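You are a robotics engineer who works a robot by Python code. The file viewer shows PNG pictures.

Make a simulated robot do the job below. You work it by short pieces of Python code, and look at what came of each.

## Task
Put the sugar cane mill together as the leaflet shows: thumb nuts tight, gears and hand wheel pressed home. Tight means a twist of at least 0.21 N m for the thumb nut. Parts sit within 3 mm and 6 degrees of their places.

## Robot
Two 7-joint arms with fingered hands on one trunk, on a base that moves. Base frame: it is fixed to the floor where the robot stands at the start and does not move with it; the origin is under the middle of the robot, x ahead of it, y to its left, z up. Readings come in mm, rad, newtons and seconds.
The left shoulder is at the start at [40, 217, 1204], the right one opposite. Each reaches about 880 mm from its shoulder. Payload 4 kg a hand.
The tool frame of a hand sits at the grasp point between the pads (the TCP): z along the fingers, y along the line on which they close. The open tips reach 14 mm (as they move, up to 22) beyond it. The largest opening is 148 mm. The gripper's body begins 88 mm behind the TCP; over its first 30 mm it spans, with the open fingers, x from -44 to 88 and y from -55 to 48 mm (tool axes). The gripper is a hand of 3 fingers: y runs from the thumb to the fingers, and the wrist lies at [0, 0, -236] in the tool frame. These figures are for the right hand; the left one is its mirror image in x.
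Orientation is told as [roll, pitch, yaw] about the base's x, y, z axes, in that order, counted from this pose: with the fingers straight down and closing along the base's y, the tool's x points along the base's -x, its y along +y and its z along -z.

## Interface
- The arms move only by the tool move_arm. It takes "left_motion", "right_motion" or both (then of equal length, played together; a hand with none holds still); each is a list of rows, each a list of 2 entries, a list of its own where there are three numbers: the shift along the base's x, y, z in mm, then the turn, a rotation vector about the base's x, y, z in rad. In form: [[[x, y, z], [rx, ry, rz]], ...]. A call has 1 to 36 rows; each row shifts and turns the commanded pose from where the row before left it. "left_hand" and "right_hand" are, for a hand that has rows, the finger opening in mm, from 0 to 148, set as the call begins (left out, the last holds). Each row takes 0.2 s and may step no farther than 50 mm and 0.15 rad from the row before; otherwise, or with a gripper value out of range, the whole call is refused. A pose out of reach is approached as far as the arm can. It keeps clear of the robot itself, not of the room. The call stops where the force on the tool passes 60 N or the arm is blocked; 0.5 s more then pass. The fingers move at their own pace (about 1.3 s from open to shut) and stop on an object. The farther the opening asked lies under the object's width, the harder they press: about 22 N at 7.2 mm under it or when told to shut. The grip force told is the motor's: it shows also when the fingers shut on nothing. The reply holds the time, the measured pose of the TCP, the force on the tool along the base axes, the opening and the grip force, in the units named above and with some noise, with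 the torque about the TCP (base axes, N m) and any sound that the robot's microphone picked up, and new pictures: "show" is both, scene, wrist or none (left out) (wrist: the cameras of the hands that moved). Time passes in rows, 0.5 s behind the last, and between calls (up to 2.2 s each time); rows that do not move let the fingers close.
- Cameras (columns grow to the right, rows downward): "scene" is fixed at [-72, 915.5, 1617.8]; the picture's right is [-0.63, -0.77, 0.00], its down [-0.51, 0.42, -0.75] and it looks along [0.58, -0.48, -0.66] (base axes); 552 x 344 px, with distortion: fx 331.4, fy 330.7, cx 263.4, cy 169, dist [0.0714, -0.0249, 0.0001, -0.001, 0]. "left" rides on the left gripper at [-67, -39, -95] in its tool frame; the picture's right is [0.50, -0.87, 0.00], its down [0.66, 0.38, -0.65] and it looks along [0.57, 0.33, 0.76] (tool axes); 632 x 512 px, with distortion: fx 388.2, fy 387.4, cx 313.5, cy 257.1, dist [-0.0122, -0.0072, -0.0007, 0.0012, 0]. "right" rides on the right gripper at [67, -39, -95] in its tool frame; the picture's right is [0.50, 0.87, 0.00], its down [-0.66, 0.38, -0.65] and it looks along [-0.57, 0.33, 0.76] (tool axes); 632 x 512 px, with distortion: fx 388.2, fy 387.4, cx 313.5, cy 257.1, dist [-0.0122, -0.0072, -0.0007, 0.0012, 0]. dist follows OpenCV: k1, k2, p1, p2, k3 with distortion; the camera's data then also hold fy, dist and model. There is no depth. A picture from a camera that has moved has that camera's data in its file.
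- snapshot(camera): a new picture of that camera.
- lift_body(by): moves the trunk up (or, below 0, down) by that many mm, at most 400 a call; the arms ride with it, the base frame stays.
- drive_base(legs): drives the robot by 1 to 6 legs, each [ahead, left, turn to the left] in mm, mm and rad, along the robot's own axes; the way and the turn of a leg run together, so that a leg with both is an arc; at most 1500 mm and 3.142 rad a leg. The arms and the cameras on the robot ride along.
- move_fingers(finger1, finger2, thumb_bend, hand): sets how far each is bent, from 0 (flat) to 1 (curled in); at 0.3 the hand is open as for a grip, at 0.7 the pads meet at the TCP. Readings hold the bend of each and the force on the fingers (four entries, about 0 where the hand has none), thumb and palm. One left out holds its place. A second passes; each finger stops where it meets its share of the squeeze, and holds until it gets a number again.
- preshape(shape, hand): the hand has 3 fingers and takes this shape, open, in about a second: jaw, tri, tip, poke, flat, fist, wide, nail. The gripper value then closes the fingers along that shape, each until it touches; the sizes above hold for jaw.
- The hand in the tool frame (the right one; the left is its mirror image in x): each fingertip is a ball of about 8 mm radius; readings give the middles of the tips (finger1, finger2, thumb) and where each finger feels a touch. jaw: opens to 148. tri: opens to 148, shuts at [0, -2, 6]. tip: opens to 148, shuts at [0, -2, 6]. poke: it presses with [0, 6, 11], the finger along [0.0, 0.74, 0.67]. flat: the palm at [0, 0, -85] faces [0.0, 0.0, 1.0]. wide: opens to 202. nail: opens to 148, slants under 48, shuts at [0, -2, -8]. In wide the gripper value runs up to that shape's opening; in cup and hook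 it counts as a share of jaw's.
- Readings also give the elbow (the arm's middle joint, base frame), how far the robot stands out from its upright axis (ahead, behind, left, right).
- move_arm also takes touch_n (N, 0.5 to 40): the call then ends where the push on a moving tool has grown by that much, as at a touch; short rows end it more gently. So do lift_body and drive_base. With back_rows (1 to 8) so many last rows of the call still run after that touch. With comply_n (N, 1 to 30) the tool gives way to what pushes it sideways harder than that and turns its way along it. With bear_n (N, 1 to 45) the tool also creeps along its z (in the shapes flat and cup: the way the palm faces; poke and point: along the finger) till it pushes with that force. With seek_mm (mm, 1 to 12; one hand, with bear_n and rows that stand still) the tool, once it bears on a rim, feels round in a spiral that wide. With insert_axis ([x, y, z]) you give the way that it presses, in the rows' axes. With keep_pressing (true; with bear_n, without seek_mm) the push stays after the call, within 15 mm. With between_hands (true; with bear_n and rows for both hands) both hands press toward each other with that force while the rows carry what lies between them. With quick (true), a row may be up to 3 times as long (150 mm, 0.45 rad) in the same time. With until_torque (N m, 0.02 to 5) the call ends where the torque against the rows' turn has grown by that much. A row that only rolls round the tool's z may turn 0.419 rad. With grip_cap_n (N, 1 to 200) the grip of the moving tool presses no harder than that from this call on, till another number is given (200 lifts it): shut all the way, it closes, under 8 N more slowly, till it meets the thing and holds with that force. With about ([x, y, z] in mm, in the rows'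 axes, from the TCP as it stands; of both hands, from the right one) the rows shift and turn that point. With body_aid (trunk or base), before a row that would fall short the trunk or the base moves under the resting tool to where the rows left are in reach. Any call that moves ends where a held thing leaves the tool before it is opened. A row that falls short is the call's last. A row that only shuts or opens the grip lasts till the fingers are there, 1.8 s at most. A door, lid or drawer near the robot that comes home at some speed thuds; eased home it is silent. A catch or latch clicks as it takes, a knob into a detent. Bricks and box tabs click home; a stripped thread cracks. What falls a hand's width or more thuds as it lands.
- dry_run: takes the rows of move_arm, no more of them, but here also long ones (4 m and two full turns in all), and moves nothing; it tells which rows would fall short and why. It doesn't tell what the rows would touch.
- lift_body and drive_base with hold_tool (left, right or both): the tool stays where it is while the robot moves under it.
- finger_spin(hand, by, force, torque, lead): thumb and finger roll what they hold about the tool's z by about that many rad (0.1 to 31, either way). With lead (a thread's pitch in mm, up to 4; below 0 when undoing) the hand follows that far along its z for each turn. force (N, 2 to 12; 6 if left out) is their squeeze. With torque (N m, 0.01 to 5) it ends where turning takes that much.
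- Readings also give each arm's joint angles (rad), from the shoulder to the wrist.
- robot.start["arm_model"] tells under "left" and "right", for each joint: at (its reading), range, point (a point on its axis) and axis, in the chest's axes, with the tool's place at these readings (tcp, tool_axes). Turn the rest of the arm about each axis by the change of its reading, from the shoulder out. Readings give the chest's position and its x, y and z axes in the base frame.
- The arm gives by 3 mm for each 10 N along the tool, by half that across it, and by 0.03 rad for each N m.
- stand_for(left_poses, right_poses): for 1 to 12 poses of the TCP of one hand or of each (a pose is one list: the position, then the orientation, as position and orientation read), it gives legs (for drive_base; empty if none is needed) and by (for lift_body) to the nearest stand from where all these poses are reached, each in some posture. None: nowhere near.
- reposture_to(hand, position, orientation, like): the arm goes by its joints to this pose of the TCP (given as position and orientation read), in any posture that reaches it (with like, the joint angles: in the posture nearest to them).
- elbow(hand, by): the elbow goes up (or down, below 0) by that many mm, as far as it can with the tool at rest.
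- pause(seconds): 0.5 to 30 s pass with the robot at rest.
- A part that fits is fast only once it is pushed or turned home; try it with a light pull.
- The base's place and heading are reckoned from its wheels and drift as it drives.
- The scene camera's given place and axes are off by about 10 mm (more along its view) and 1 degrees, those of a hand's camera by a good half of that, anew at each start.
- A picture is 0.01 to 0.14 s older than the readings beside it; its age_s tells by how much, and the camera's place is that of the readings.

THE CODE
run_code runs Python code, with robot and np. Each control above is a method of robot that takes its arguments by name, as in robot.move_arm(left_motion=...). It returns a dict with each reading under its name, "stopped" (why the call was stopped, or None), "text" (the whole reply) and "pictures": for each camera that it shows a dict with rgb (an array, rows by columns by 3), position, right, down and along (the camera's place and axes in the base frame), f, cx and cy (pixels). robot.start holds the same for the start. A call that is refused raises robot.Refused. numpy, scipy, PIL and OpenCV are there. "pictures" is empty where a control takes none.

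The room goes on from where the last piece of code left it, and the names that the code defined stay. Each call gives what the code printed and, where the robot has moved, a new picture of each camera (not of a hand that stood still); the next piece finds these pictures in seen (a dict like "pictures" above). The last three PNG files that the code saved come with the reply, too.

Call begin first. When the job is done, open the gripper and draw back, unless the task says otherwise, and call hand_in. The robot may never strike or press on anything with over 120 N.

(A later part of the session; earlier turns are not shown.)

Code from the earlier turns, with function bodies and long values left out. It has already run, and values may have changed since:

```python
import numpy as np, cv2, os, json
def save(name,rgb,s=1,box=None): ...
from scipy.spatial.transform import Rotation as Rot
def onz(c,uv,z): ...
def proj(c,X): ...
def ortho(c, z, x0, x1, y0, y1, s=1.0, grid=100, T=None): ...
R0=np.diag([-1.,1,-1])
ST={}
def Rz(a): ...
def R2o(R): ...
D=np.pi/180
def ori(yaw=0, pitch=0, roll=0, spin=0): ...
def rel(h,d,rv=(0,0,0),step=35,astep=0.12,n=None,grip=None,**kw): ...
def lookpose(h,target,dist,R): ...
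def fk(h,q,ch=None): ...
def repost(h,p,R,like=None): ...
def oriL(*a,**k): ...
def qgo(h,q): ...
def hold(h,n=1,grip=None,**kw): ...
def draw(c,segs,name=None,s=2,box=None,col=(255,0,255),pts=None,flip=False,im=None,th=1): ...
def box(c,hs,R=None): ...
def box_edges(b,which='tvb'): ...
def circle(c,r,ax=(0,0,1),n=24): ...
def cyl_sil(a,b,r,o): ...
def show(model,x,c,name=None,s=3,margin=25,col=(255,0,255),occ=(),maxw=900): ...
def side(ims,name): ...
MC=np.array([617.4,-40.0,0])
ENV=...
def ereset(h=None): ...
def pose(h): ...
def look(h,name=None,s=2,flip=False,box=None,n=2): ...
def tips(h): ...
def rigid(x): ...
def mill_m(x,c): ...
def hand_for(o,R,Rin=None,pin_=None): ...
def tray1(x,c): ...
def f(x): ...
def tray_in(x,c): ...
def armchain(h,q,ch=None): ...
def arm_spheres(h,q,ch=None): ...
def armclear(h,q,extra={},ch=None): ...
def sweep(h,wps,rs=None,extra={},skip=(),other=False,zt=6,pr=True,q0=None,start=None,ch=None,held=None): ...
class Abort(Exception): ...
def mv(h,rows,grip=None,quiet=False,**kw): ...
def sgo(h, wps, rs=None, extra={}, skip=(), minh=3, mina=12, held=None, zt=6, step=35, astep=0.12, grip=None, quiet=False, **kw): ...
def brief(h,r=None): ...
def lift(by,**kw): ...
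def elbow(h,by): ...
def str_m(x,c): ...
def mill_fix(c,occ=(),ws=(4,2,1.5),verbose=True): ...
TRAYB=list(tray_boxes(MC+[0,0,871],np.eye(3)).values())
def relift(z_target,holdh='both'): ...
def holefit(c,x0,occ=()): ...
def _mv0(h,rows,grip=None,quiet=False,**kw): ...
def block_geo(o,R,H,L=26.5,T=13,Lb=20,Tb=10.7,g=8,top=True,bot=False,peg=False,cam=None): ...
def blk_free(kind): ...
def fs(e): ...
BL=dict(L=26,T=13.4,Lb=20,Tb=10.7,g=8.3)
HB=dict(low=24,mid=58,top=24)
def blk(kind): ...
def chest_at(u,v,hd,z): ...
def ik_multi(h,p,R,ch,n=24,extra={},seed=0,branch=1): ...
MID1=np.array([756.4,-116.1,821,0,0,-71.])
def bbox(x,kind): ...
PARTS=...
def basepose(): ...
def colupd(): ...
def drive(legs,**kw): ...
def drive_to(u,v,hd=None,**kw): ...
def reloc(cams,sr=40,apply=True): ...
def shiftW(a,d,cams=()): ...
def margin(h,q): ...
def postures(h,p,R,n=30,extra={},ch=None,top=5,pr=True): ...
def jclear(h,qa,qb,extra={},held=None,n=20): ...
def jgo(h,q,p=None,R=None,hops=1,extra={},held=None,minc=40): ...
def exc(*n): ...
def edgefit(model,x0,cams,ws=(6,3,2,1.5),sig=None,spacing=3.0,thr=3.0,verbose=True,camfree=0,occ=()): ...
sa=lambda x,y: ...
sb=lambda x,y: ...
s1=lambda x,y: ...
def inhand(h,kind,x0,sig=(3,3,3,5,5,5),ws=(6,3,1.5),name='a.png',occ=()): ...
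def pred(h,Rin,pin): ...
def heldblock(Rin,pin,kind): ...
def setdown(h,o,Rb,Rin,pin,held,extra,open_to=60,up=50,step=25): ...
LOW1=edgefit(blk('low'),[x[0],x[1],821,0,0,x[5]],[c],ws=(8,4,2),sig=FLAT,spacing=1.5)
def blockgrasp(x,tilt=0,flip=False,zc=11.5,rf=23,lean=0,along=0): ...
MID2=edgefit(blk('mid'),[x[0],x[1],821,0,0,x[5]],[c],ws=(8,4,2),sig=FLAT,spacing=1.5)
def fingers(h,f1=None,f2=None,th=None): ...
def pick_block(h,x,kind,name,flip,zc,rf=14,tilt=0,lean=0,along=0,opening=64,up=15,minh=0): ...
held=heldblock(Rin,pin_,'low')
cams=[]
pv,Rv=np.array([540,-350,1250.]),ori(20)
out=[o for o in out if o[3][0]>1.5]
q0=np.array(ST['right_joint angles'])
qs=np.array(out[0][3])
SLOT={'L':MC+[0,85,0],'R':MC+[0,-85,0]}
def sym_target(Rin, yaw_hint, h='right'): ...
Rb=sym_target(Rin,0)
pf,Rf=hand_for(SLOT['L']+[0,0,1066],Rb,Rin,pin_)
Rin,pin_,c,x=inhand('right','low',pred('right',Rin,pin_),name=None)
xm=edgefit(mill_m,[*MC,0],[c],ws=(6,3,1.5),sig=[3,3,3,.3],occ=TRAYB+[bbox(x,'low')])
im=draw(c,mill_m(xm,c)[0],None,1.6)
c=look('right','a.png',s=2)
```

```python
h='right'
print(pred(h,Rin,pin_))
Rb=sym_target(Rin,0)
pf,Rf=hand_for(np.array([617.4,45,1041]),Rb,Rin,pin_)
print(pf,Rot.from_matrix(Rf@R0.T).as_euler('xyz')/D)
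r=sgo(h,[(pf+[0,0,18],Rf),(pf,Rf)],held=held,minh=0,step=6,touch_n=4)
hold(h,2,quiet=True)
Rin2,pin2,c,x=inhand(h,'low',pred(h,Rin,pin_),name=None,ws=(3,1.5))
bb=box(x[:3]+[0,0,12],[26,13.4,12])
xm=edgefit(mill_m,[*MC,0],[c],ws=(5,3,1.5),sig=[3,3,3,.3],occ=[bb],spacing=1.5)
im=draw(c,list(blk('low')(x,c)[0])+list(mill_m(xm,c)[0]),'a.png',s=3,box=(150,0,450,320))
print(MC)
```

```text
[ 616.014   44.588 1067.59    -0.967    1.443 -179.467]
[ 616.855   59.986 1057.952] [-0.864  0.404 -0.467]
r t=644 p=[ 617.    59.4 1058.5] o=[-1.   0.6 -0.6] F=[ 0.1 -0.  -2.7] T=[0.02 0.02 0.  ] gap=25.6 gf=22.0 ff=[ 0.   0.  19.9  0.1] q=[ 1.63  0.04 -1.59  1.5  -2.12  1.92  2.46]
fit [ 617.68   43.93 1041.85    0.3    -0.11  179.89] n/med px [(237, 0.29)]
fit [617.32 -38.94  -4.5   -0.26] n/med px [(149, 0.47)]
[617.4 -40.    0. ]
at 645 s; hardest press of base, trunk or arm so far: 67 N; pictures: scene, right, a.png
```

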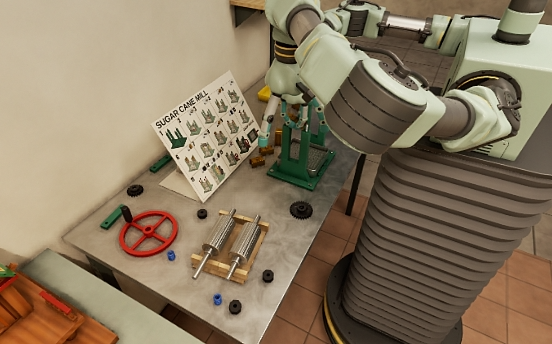

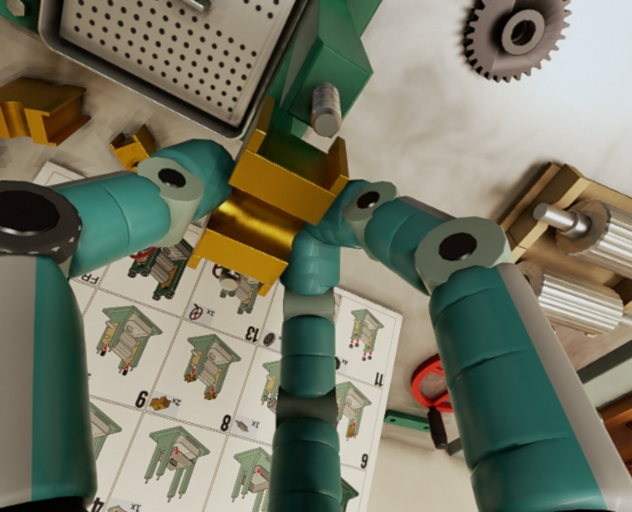

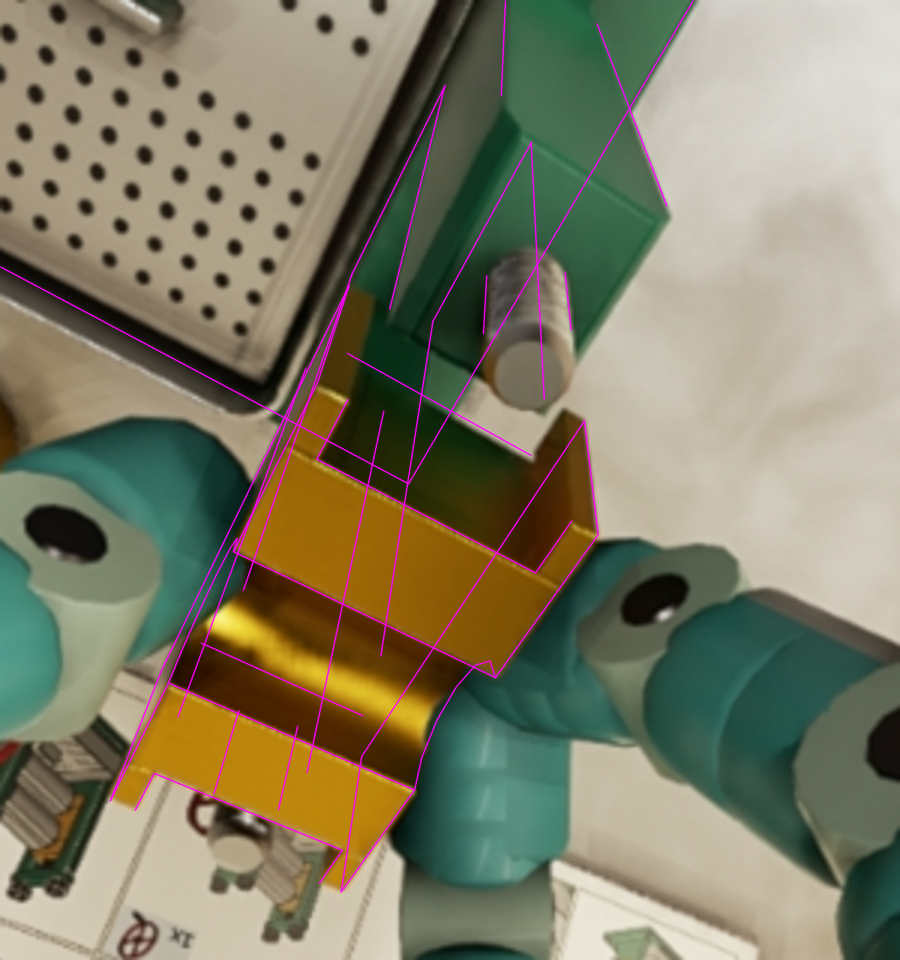

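```python
PT=dict(z1=1031.,z2=1035.,cu=1.5,cv=1.5,zs=1057.5,rs=3.2)
def post_m(x,c,which=((-1,1),),P=None,low=950):
    P=P or PT
    o=np.array([x[0],x[1],x[2]]);R=Rz(x[3]*D);sg=[];oc=[]
    for a,b in which:
        p=o+R@[a*32.8,b*85,0]
        bx=box(p+[0,0,(P['z1']+low)/2],[12,10,(P['z1']-low)/2],R);sg+=box_edges(bx,'v')
        for (hu,hv,z) in[(12,10,P['z1']),(12-P['cu'],10-P['cv'],P['z2'])]:
            q=[p+R@[s*hu,t*hv,z] for s,t in[(-1,-1),(1,-1),(1,1),(-1,1)]];sg+=[[q[i],q[(i+1)%4]] for i in range(4)]
        ps=o+R@[a*33,b*85,0]
        sg+=cyl_sil(ps+[0,0,1037],ps+[0,0,1055],4,c['position'])+circle(ps+[0,0,P['zs']],P['rs'],n=12)
        oc.append(box(p+[0,0,(P['z1']+840)/2-.3],[11.7,9.7,(P['z1']-840)/2],R));oc.append(box(ps+[0,0,1045.5],[3,3,10.5]))
    return sg,oc
im0=draw(c,[],None,s=8,box=(265,20,385,150))
im1=draw(c,post_m([617.4,-39,0,0],c)[0],None,s=8,box=(265,20,385,150))
side([im0,im1],'a.png')
```

```text
at 645 s; hardest press of base, trunk or arm so far: 67 N; pictures: a.png
```

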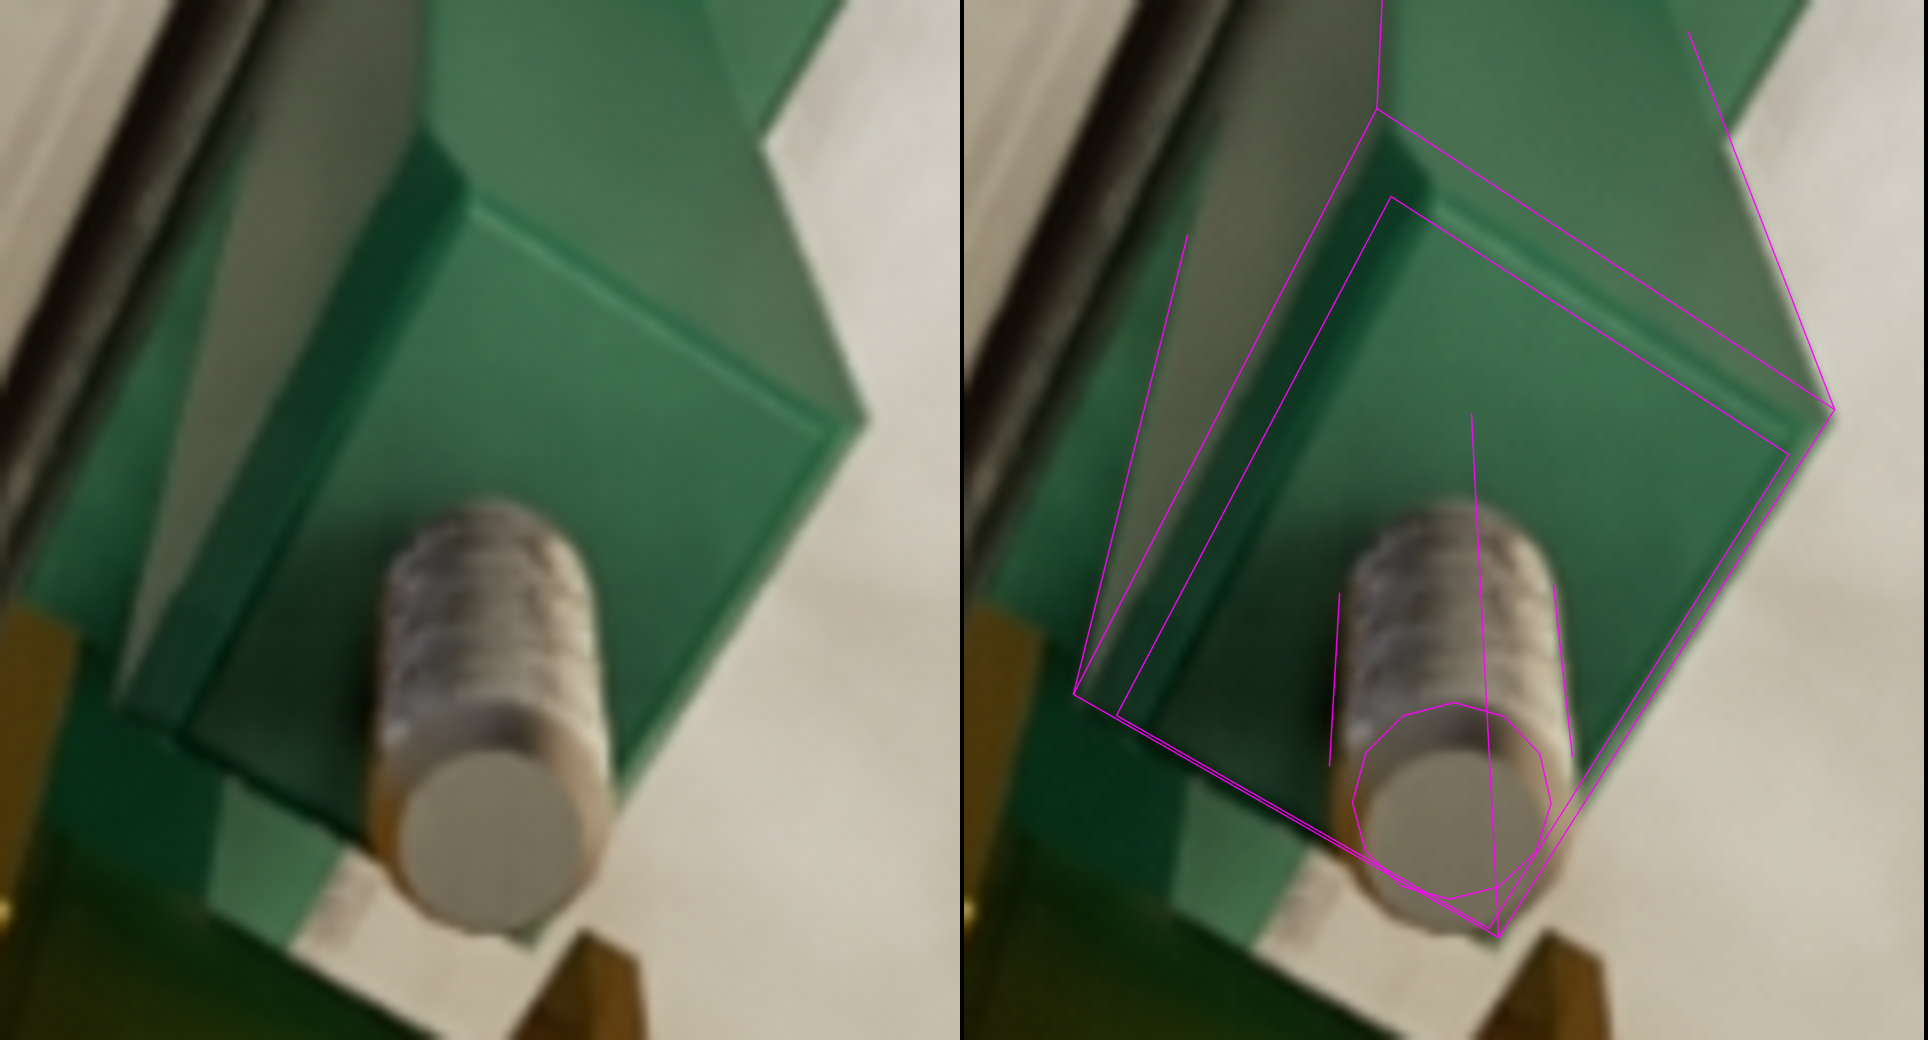

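```python
PT=dict(z1=1031.,z2=1035.,cu=2.,cv=2.5,zs=1059.,rs=2.8)
def post_m(x,c,which=((-1,1),),P=None,low=950):
    P=P or PT
    o=np.array([x[0],x[1],x[2]]);R=Rz(x[3]*D);sg=[];oc=[]
    for a,b in which:
        p=o+R@[a*32.8,b*85,0]
        bx=box(p+[0,0,(P['z1']+low)/2],[12,10,(P['z1']-low)/2],R);sg+=box_edges(bx,'v')
        Q=lambda s,t,z:p+R@[a*s,t,z]
        for t in(-1,1):
            sg+=[[Q(12,10*t,P['z1']),Q(-12,10*t,P['z1'])],[Q(12,(10-P['cv'])*t,P['z2']),Q(-12+P['cu'],(10-P['cv'])*t,P['z2'])]]
        sg+=[[Q(12,10-P['cv'],P['z2']),Q(12,-10+P['cv'],P['z2'])],[Q(-12+P['cu'],10-P['cv'],P['z2']),Q(-12+P['cu'],-10+P['cv'],P['z2'])]]
        ps=o+R@[a*33,b*85,0]
        sg+=cyl_sil(ps+[0,0,1037],ps+[0,0,1055],4,c['position'])+circle(ps+[0,0,P['zs']],P['rs'],n=12)
        oc.append(box(p+[0,0,(P['z1']+840)/2-.3],[11.7,9.7,(P['z1']-840)/2],R));oc.append(box(ps+[0,0,1045.5],[3,3,10.5]))
    return sg,oc
ks=['z1','cu','cv','zs','rs']
def pm(x,c): return post_m(x[:4],c,P={**PT,**dict(zip(ks,x[4:]))})
xp=edgefit(pm,[617.4,-38.8,0,0]+[PT[k] for k in ks],[c],ws=(3,2,1.5),sig=[2,2,2,.3,1.5,1.5,1,2,1],spacing=.8,thr=1.5,occ=[bb])
draw(c,pm(xp,c)[0],'a.png',s=8,box=(265,20,385,150));
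```

```text
fit [ 617.93  -38.5    -0.62    0.03 1030.59    1.94    2.61 1059.95    3.13] n/med px [(249, 0.34)]
at 645 s; hardest press of base, trunk or arm so far: 67 N; pictures: a.png
```

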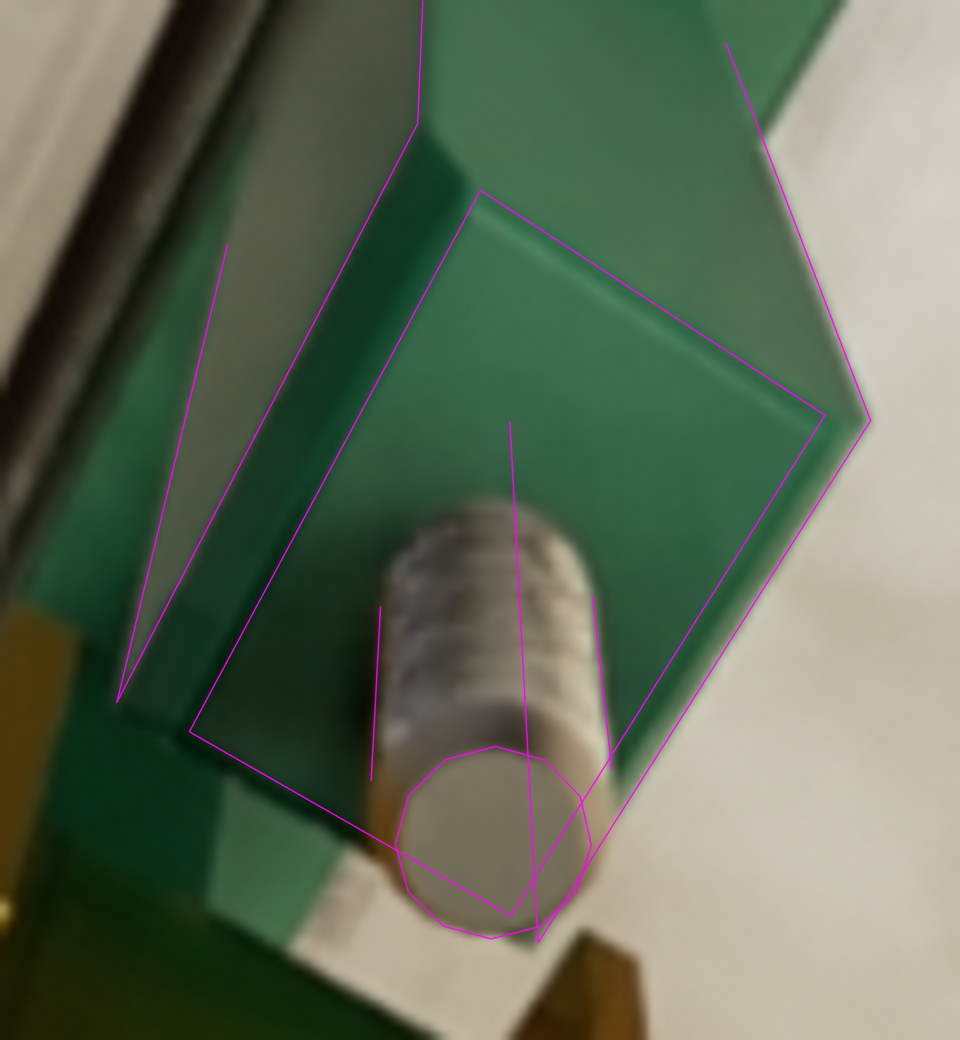

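```python
PT=dict(z1=1030.6,z2=1035.,cu=1.7,cv=2.5,zs=1059.8,rs=3.1)
def slot_off(h,kind,Rin,pin,sd,which=None,name='a.png'):
    b=1 if sd=='L' else -1;which=which or ((-1,b),)
    x0=pred(h,Rin,pin);Rin2,pin2,c,x=inhand(h,kind,x0,name=None,ws=(3,1.5))
    o,Rb=rigid(x);bb=box(o+Rb@[0,0,HB[kind]/2],[26,13.4,HB[kind]/2],Rb)
    m=lambda x,c:post_m(x,c,which)
    xp=edgefit(m,[*slot_off.x],[c],ws=(6,3,1.5),sig=[3,3,2,.3],spacing=.8,thr=1.5,occ=[bb])
    if name:
        P_=proj(c,np.array([o,[xp[0]+which[0][0]*33,xp[1]+85*b,1035]]));cx,cy=P_.mean(0).astype(int)
        draw(c,list(blk(kind)(x,c)[0])+list(m(xp,c)[0]),name,s=3,box=(max(cx-130,0),max(cy-130,0),cx+130,cy+170))
    d=np.array([xp[0]-x[0],xp[1]+85*b-x[1]]);print('offset',d.round(2),'height over post',round(x[2]-1035-xp[2],1),'ang',x[3:].round(1))
    return d,x,xp,c
slot_off.x=[617.6,-39,0,0]
rel(h,[0.25,2.55,-2],n=2,quiet=True);hold(h,2,quiet=True)
d,x,xp,c=slot_off(h,'low',Rin,pin_,'L')
```

```text
fit [ 617.99   46.7  1039.65    0.03    0.    179.8 ] n/med px [(243, 0.29)]
fit [618.16 -39.16  -1.22  -0.03] n/med px [(248, 0.25)]
offset [ 0.17 -0.86] height over post 5.9 ang [  0.    0.  179.8]
at 646 s; hardest press of base, trunk or arm so far: 67 N; pictures: scene, right, a.png
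```

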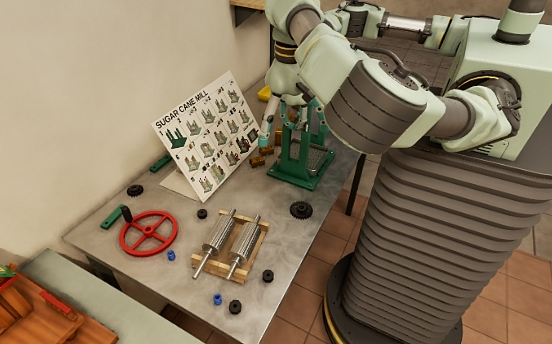

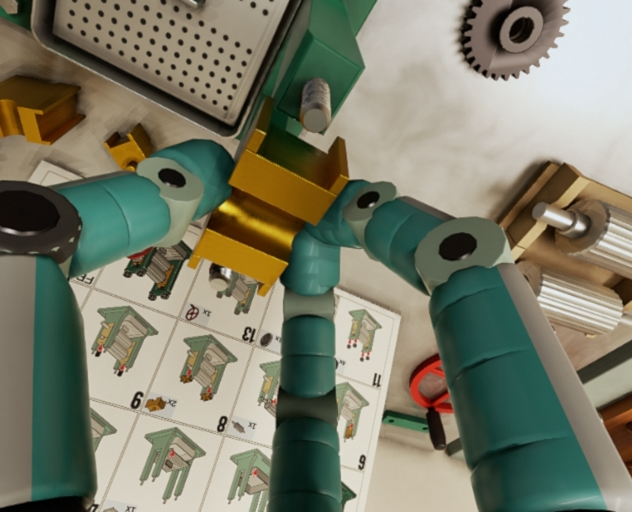

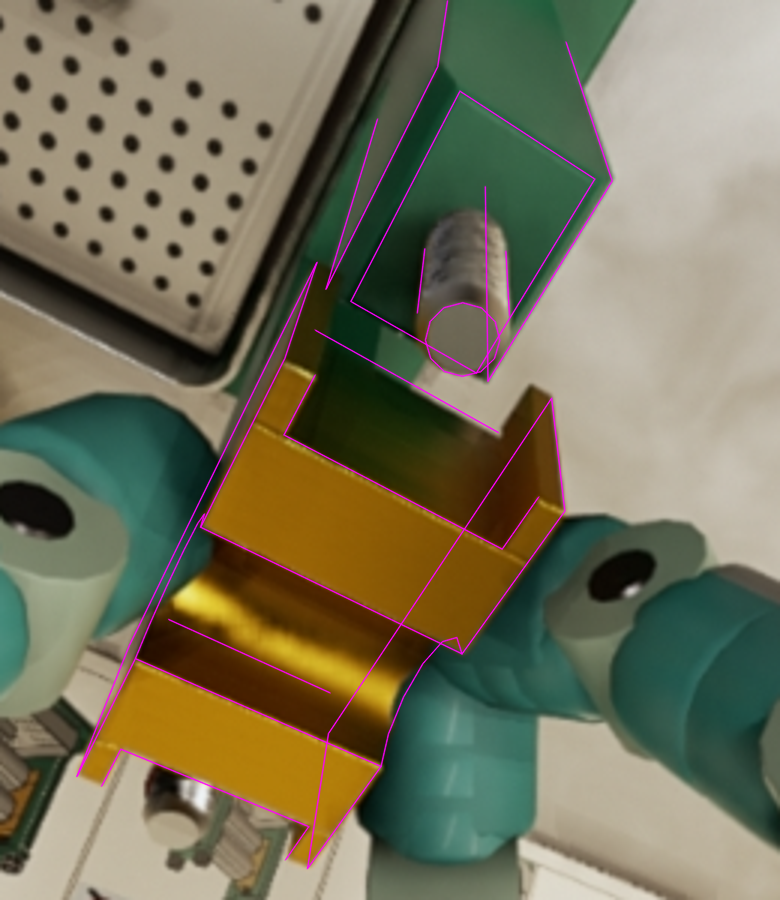

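```python
rel(h,[0.15,-0.7,-1],n=1,quiet=True)
r=rel(h,[0,0,-16],step=1.5,touch_n=5);print(r['stopped'],pred(h,Rin,pin_))
hold(h,3)
```

```text
r t=649 p=[ 617.6   61.2 1039.5] o=[-1.1  0.6 -0.6] F=[-0.2 -1.9 -1.8] T=[0.   0.03 0.02] gap=25.9 gf=23.0 ff=[ 0.1  0.1 21.3  0. ] q=[ 1.6   0.02 -1.61  1.48 -2.14  1.89  2.47]
None [ 617.996   46.114 1022.604    0.28    -0.229  179.854]
r t=650 p=[ 617.6   61.4 1039.4] o=[-1.1  0.6 -0.6] F=[ 0.5 -2.4 -2.3] T=[-0.02  0.04 -0.01] gap=25.9 gf=21.5 ff=[ 0.1  0.  21.7  0.1] q=[ 1.6   0.02 -1.61  1.48 -2.14  1.89  2.47]
at 650 s; hardest press of base, trunk or arm so far: 67 N; pictures: scene, right
```

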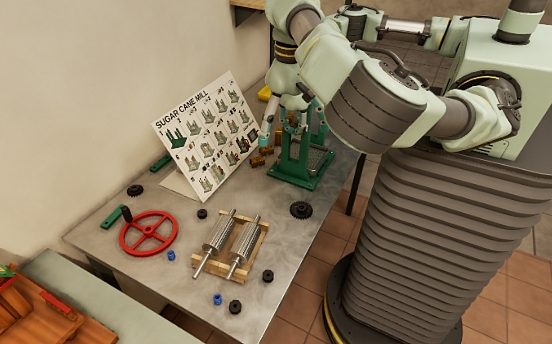

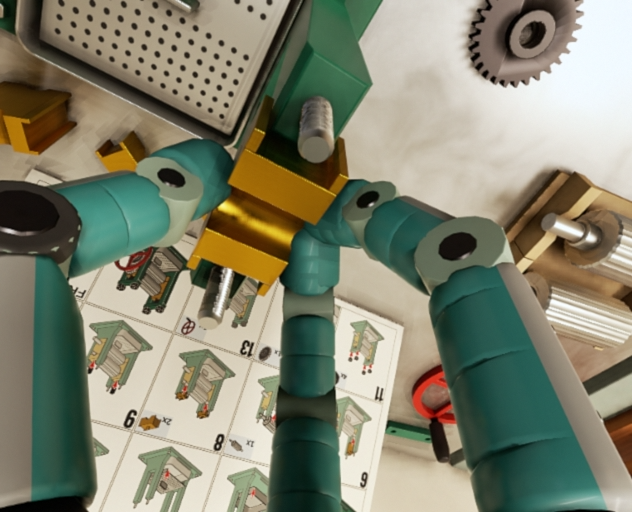

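```python
for k in ['stud-1-1','stud-11','post-11','post11']: print(k,ENV[k][0],ENV[k][1])
p,R=pose(h)
sweep(h,[(p+[0,-.4,-58],R)],rs=(14,14,36))
```

```text
stud-1-1 [ 584.4 -125.  1046. ] [ 4.  4. 12.]
stud-11 [ 584.4   45.  1046. ] [ 4.  4. 12.]
post-11 [584.4  45.  933. ] [ 12.  10. 102.]
post11 [650.4  45.  933. ] [ 12.  10. 102.]
  hand (6.9, 'post11', 'f2', 1.0) arm (100.1, 'stud11', 22)
at 650 s; hardest press of base, trunk or arm so far: 67 N; pictures: none, as the robot has not moved
```

```python
for k in ENV:
    if k.startswith('stud'): ENV[k]=box([ENV[k][0][0],ENV[k][0][1],1047.5],[4,4,12.5])
r=rel(h,[0,-.4,-25],step=3,touch_n=6);print(r['stopped'],pred(h,Rin,pin_))
if not r['stopped']:
    r=rel(h,[0,0,-33],step=3,touch_n=6);print(r['stopped'],pred(h,Rin,pin_))
hold(h,3)
```

```text
r t=652 p=[ 617.7   61.  1014.2] o=[-1.   0.6 -0.6] F=[-0.1 -0.3 -1.6] T=[0.07 0.01 0.01] gap=25.9 gf=21.8 ff=[ 0.   0.  20.9  0.1] q=[ 1.55  0.02 -1.63  1.48 -2.17  1.85  2.48]
None [618.144  45.984 997.296   0.166  -0.171 179.853]
r t=655 p=[617.8  61.2 981. ] o=[-1.1  0.6 -0.6] F=[-0.8 -1.6 -1.8] T=[ 0.03  0.02 -0.02] gap=25.9 gf=21.5 ff=[ 0.   0.1 21.   0.1] q=[ 1.49  0.02 -1.65  1.46 -2.2   1.81  2.5 ]
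None [618.241  46.148 964.102   0.28   -0.229 179.854]
r t=656 p=[617.8  61.2 981. ] o=[-1.1  0.6 -0.6] F=[-1.4 -2.2 -0.8] T=[ 0.05 -0.    0.  ] gap=25.9 gf=22.3 ff=[ 0.   0.1 21.2  0.1] q=[ 1.49  0.02 -1.65  1.46 -2.2   1.81  2.5 ]
at 656 s; hardest press of base, trunk or arm so far: 67 N; pictures: scene, right
```

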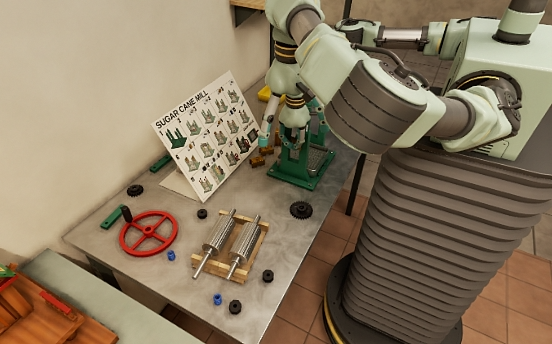

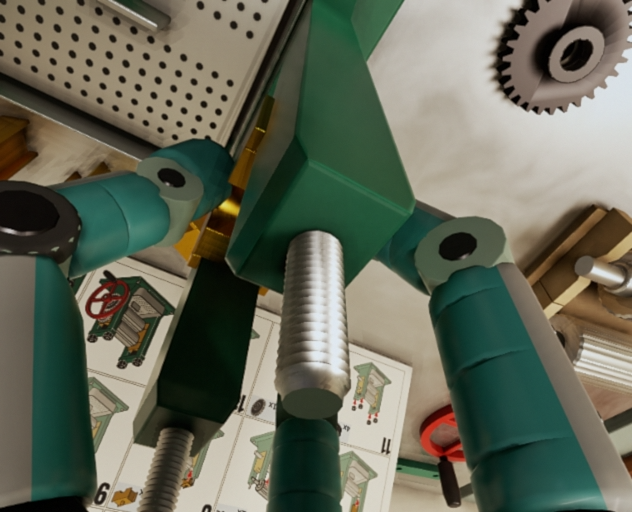

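```python
cstud=look('right')
r=rel(h,[-0.3,-0.3,-3],step=1.5,touch_n=3,quiet=True)
r=hold(h,3,42);print(r['text'])
r=rel(h,[0,0,40],step=8,touch_n=8)
r=rel(h,[0,0,60],step=15,touch_n=8)
```

```text
r t=659 p=[617.4  61.1 977.7] o=[-1.1  0.6 -0.6] F=[ 0.7 -0.8 -0.9] T=[0.02 0.02 0.  ] gap=42.5 gf=0.0 ff=[0.  0.  0.1 0. ] q=[ 1.49  0.02 -1.66  1.46 -2.2   1.8   2.5 ]
t: 658.9
left_position: [381.5, 484.3, 1220.2]
left_orientation: [0.003, -0.003, -2.921]
left_force: [0.4, 0.7, 0.7]
left_mean force: [-0.15, 0.06, -0.08]
left_torque: [0.0, 0.0, 0.04]
left_finger_gap: 146.0
left_grip_force: 0.0
left_shape: jaw
left_bend: [0.3, 0.3, 0.31]
left_finger forces: [0.0, 0.1, 0.0, 0.0, 0.0, 0.0]
left_fingertips: [[-71.8, 40.5, 6.3], [71.3, 40.9, 5.1], [0.1, -82.8, 5.8]]
left_joint angles: [2.354, 1.021, -1.983, 1.983, -1.799, 2.051, 1.573]
left_elbow: [119.5, 583.4, 1423.1]
right_position: [545.4, 295.1, 977.2]
right_orientation: [-0.02, 0.011, 0.387]
right_force: [1.0, -0.5, -0.9]
right_mean force: [0.47, -0.2, -0.46]
right_torque: [0.01, 0.03, 0.0]
right_finger_gap: 42.5
right_grip_force: 0.0
right_shape: jaw
right_bend: [0.59, 0.59, 0.58]
right_finger forces: [0.0, 0.0, 0.0, 0.1, 0.1, 0.0]
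right_fingertips: [[24.6, 14.0, 6.0], [-25.0, 14.1, 6.4], [0.0, -28.8, 5.4]]
right_joint angles: [1.487, 0.017, -1.656, 1.464, -2.204, 1.805, 2.503]
right_elbow: [600.7, 26.1, 1242.6]
right joints allow a turn about the tool's z of: [0.873, -5.585]
trunk travel left (down, up): [-448.0, 58.0]
robot x, y, heading: [151.1, 28.3, 0.426]
stands out: [534.0, 276.0, 591.0, 276.0]
chest position: [156.6, 36.8, 1276.7]
chest axes: [[0.9085, 0.4179, -0.0043], [-0.4179, 0.9085, -0.0019], [0.0031, 0.0035, 1.0]]
hardest press of base, trunk or arm so far: 67 N
stops so far: 1
r t=661 p=[ 617.2   61.1 1017.5] o=[-1.1  0.6 -0.6] F=[0.9 0.6 0.1] T=[-0.04 -0.02 -0.02] gap=42.5 gf=0.0 ff=[0.1 0.  0.  0. ] q=[ 1.56  0.02 -1.63  1.49 -2.16  1.86  2.49]
r t=664 p=[ 617.4   61.3 1077.5] o=[-1.1  0.7 -0.5] F=[ 0.1 -0.9 -0.4] T=[-0.02  0.01 -0.01] gap=42.5 gf=0.0 ff=[0. 0. 0. 0.] q=[ 1.67  0.02 -1.58  1.48 -2.09  1.94  2.44]
at 664 s; hardest press of base, trunk or arm so far: 67 N; pictures: scene, right
```

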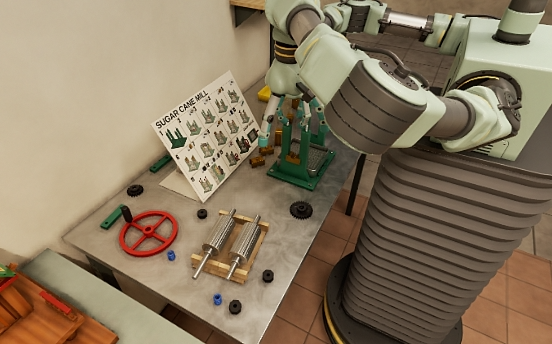

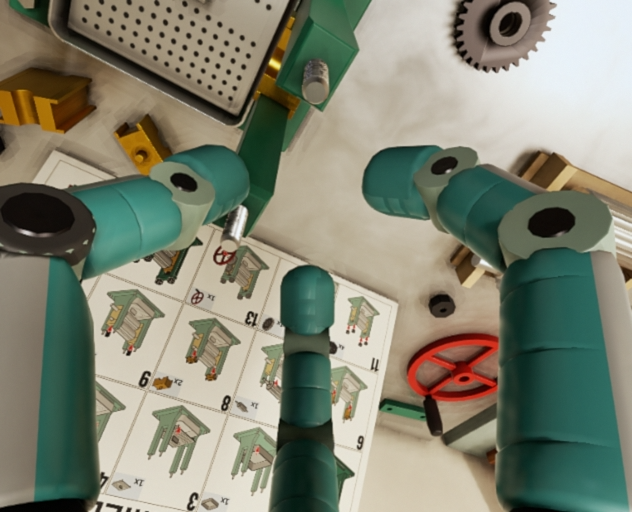

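```python
print(LOW1,MID1,MID2)
R=ori(20);pl=lookpose(h,[617.4,45,915],260,ori(20));print(pl)
sgo(h,[([617,20,1120],ori(10)),([660,-30,1120],ori(20))],grip=100)
c=look(h,'a.png')
dm=mill_fix(c)
x=edgefit(blk('low'),[617.4,45,899,0,0,0],[c],ws=(4,2,1.5),sig=[1,1,10,1,1,1],occ=mill_m([*MC,0],c)[1],spacing=1.2)
show(blk('low'),x,c,'b.png',s=5);
```

```text
[ 788.809 -289.784  821.       0.       0.     -75.27 ] [ 756.4 -116.1  821.     0.     0.   -71. ] [ 799.816 -400.062  821.       0.       0.     -20.49 ]
[ 558.103  -25.629 1016.763]
r t=665 p=[ 660.1  -30.1 1119.9] o=[ 0.3 -0.1 19.8] F=[0.4 0.2 0.4] T=[ 0.    0.   -0.04] gap=98.0 gf=0.0 ff=[0.1 0.1 0.1 0.1] q=[ 1.78  0.25 -1.62  1.53 -1.99  1.92  1.91]
fit [617.82 -38.54  -1.64   0.02] n/med px [(169, 0.22)]
fit [617.38  44.15 900.9   -0.95  -0.19   0.41] n/med px [(238, 0.18)]
at 665 s; hardest press of base, trunk or arm so far: 67 N; pictures: scene, right, a.png, b.png
```

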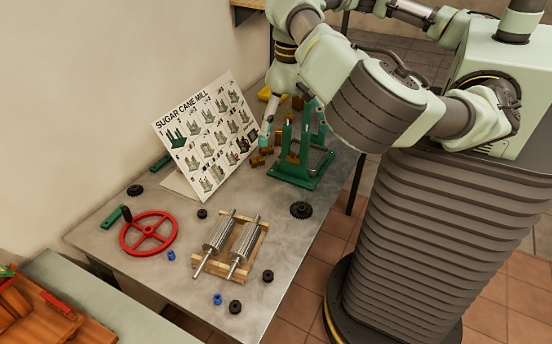

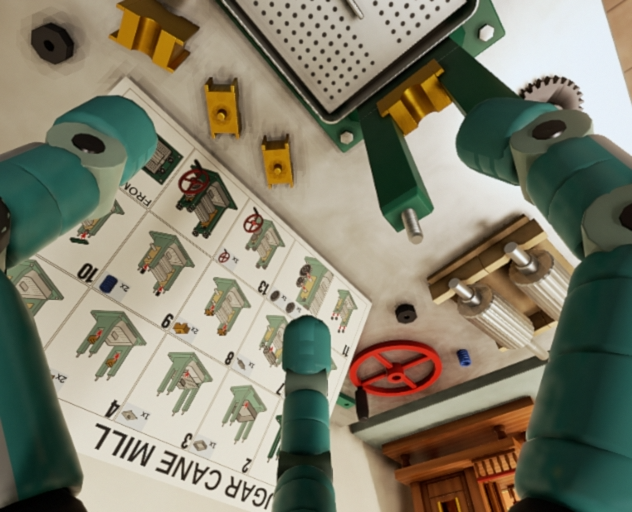

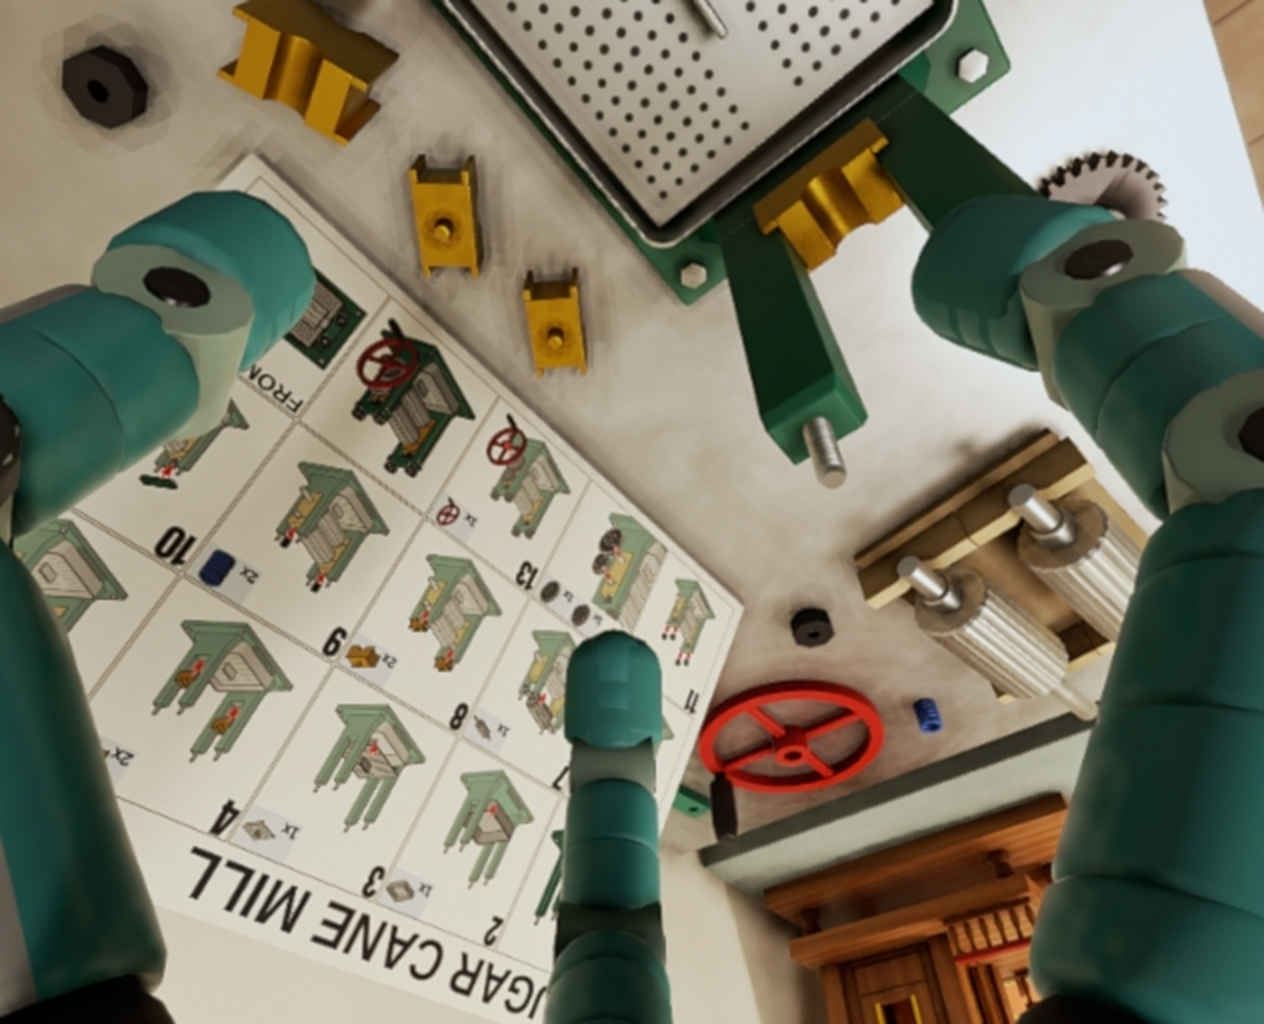

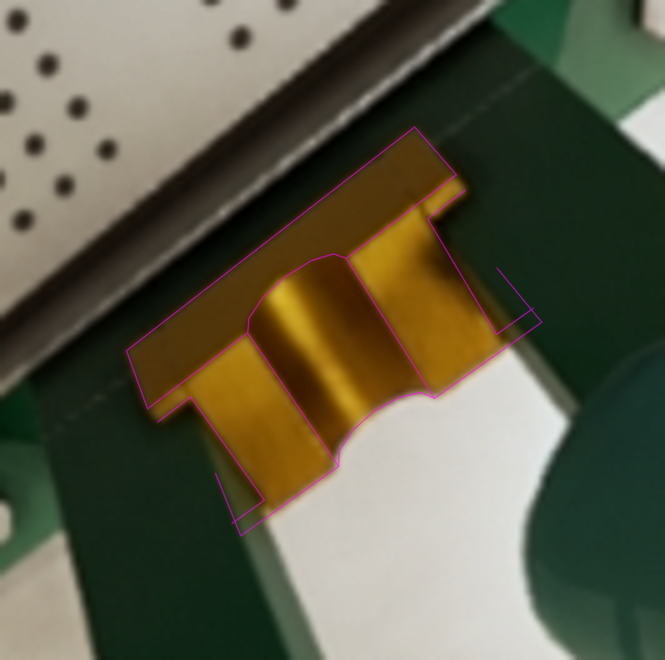

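```python
print(BL,HB)
for nm,x0 in[('top1',[768.4,-33.3,821,0,0,30]),('top2',[766.5,43.1,821,0,0,30])]:
    print(onz(c,np.array([[222,115]]) if nm=='top1' else np.array([[277,169]]),851))
im=ortho(c,841,720,820,-80,90,s=6,grid=20);save('b.png',im)
for fl in(False,True):
    p,R,rs=blockgrasp(LOW1,0,fl,11.5,14);print(fl,p,Rot.from_matrix(R@R0.T).as_euler('xyz')/D)
    sweep(h,[([700,-200,1120],ori(20)),(p+[0,0,200],R),(p,R)],rs=(40,40,40),extra=exc('low1'))
```

```text
{'L': 26, 'T': 13.4, 'Lb': 20, 'Tb': 10.7, 'g': 8.3} {'low': 24, 'mid': 58, 'top': 24}
[768.118 -34.03  851.   ]
[766.796  41.457 851.   ]
False [ 802.735 -286.122  838.5  ] [  0.     0.   -75.27]
  hand (45.6, 'stud1-1', 'f1', 0.59) arm (234.9, 'stud1-1', 22)  
  hand (73.9, 'stud1-1', 'f1', 0.2) arm (95.3, 'shelf', 22)  
  hand (3.0, 'table', 'f1', 1.0) arm (95.3, 'shelf', 22)  
True [ 774.882 -293.445  838.5  ] [  0.     0.   104.73]
  hand (45.6, 'stud1-1', 'f1', 0.59) arm (234.9, 'stud1-1', 22)  
  hand (75.5, 'stud1-1', 'f1', 0.0) arm (119.3, 'shelf', 22)  
  hand (3.0, 'table', 'f1', 1.0) arm (119.3, 'shelf', 22)
at 665 s; hardest press of base, trunk or arm so far: 67 N; pictures: b.png
```

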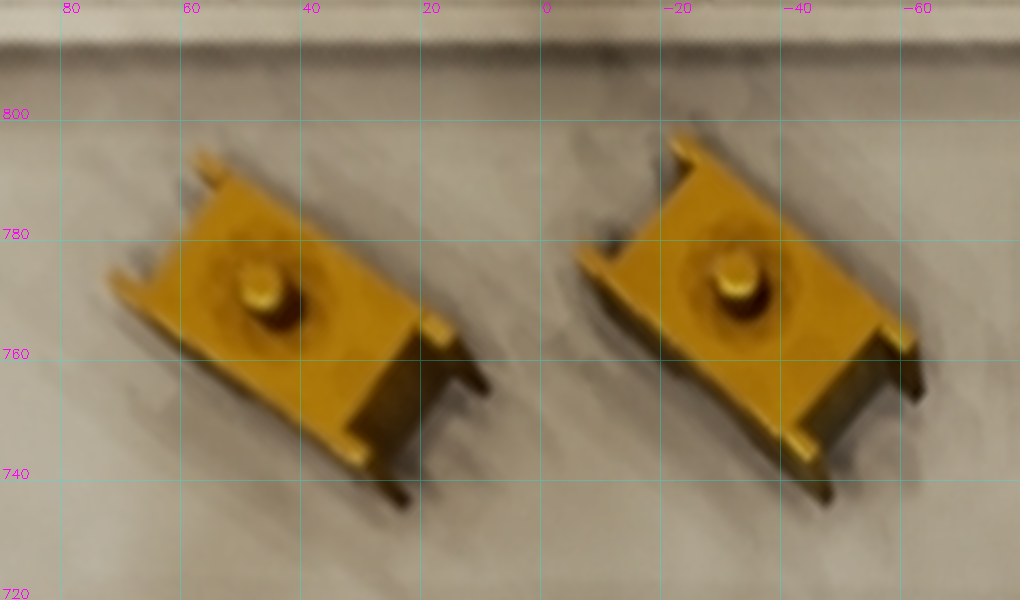

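```python
def topm(x,c):
    o,R=rigid(x[:6]);sg,oc=block_geo(o,R,x[6],**BL,top=False,bot=True)
    return sg+circle(o+R@[0,0,x[7]],3,n=10),oc
T_=[]
for x0 in([768.4,-34,821,0,0,47],[767,42,821,0,0,55]):
    x=edgefit(topm,x0+[23,31],[c],ws=(5,3,1.5),sig=[3,3,.01,.01,.01,5,3,3],spacing=1.2,thr=2);T_.append(x)
side([show(topm,x,c,s=6) for x in T_],'b.png')
TOP1,TOP2=T_[0][:6],T_[1][:6]
PARTS['top1']=bbox(TOP1,'top');PARTS['top2']=bbox(TOP2,'top')
p,R,rs=blockgrasp(LOW1,0,True,11.5,14)
sgo(h,[([700,-200,1120],ori(40)),(p+[0,0,200],R)],grip=64,quiet=True)
Rin,pin_=pick_block(h,LOW1,'low','low1',True,11.5)
held=heldblock(Rin,pin_,'low')
```

```text
fit [769.18 -34.32 821.     0.     0.    48.64  22.72  29.72] n/med px [(228, 0.22)]
fit [767.44  42.65 821.     0.     0.    54.79  21.58  30.69] n/med px [(228, 0.24)]
fit [ 788.31 -288.79  821.      0.      0.    -75.41] n/med px [(220, 0.43)]
r t=679 p=[ 774.5 -291.7  853.5] o=[ -0.5   0.3 104.6] F=[-0.4  0.1 -2.3] T=[0.04 0.05 0.03] gap=29.2 gf=22.2 ff=[ 0.1  0.1 20.8  0. ] q=[ 1.37  0.51 -1.86  0.96 -1.88  1.35 -0.14]
  tips r [ 9.   6.8 32.2] z [2.9 4.3 5.6] bend [0.71, 0.71, 0.56] {'right_touch': [None, None, [-0.6, -27.5, 5.4]]}
fit [ 787.98 -291.61  837.36   -1.     -1.23  -72.61] n/med px [(244, 0.3)]
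at 679 s; hardest press of base, trunk or arm so far: 67 N; pictures: scene, right, b.png, a.png
```

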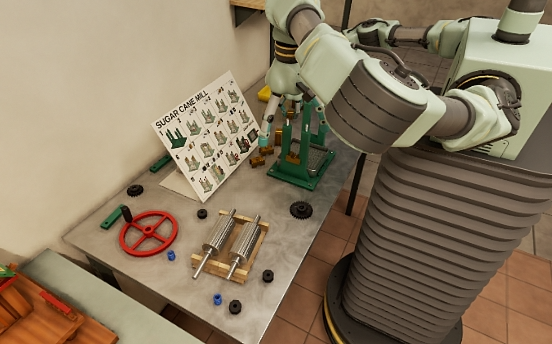

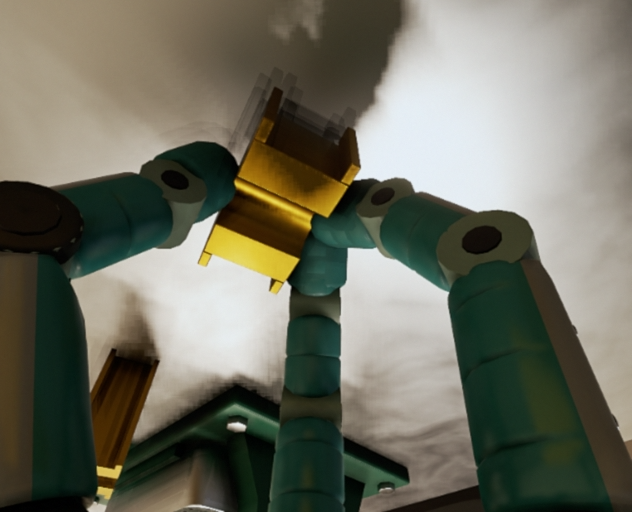

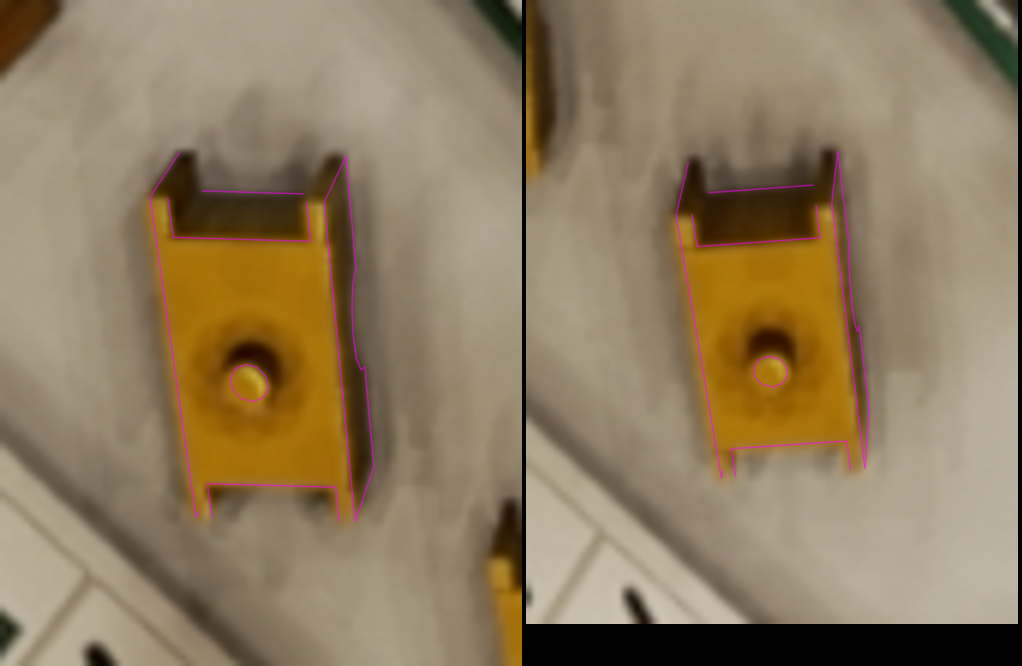

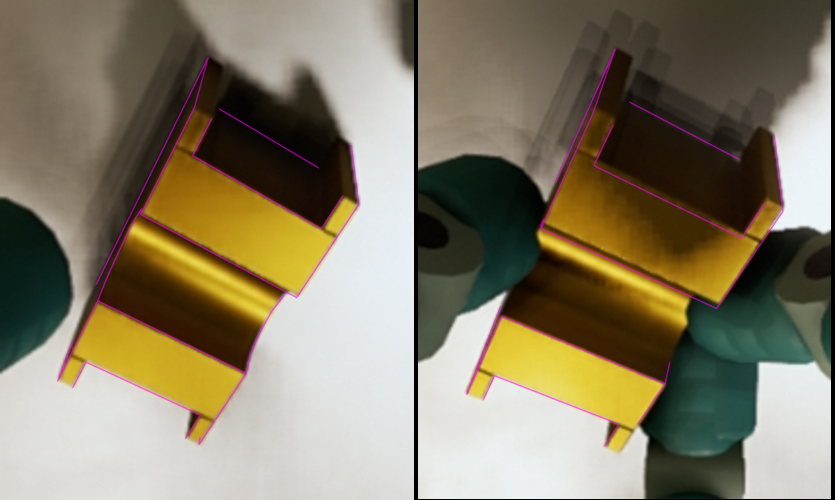

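```python
HB['top']=22
def over_slot(h,kind,sd,Rin,pin,held,yaw=0,extra=None,via=()):
    Rb=sym_target(Rin,yaw);o=np.r_[np.array(SLOT[sd][:2])+[0.4,1.0],1042]
    pf,Rf=hand_for(o,Rb,Rin,pin);p,R=pose(h)
    zt=pf[2]+40
    sgo(h,[([p[0],p[1],max(zt,p[2])],R)]+list(via)+[([pf[0],pf[1],zt],Rf)],held=held,extra=PARTS if extra is None else extra,quiet=True,step=25)
    hold(h,1,quiet=True)
    Rin,pin,c,x=inhand(h,kind,pred(h,Rin,pin),name=None,ws=(4,2,1.5));held=heldblock(Rin,pin,kind)
    pf,Rf=hand_for(o,Rb,Rin,pin)
    sgo(h,[(pf+[0,0,22],Rf),(pf,Rf)],held=held,minh=0,step=6,touch_n=4,quiet=True);hold(h,2,quiet=True)
    return Rin,pin,held
Rin,pin_,held=over_slot(h,'low','R',Rin,pin_,held)
d,x,xp,c=slot_off(h,'low',Rin,pin_,'R')
```

```text
fit [ 618.69 -123.81 1082.28   -0.99    3.97 -179.98] n/med px [(248, 0.39)]
fit [ 617.52 -124.16 1041.02    1.15   -1.17  179.96] n/med px [(251, 0.33)]
fit [618.38 -40.12  -1.45  -0.17] n/med px [(246, 0.27)]
offset [ 0.85 -0.96] height over post 7.5 ang [  1.1  -1.2 180. ]
at 689 s; hardest press of base, trunk or arm so far: 67 N; pictures: scene, right, a.png
```

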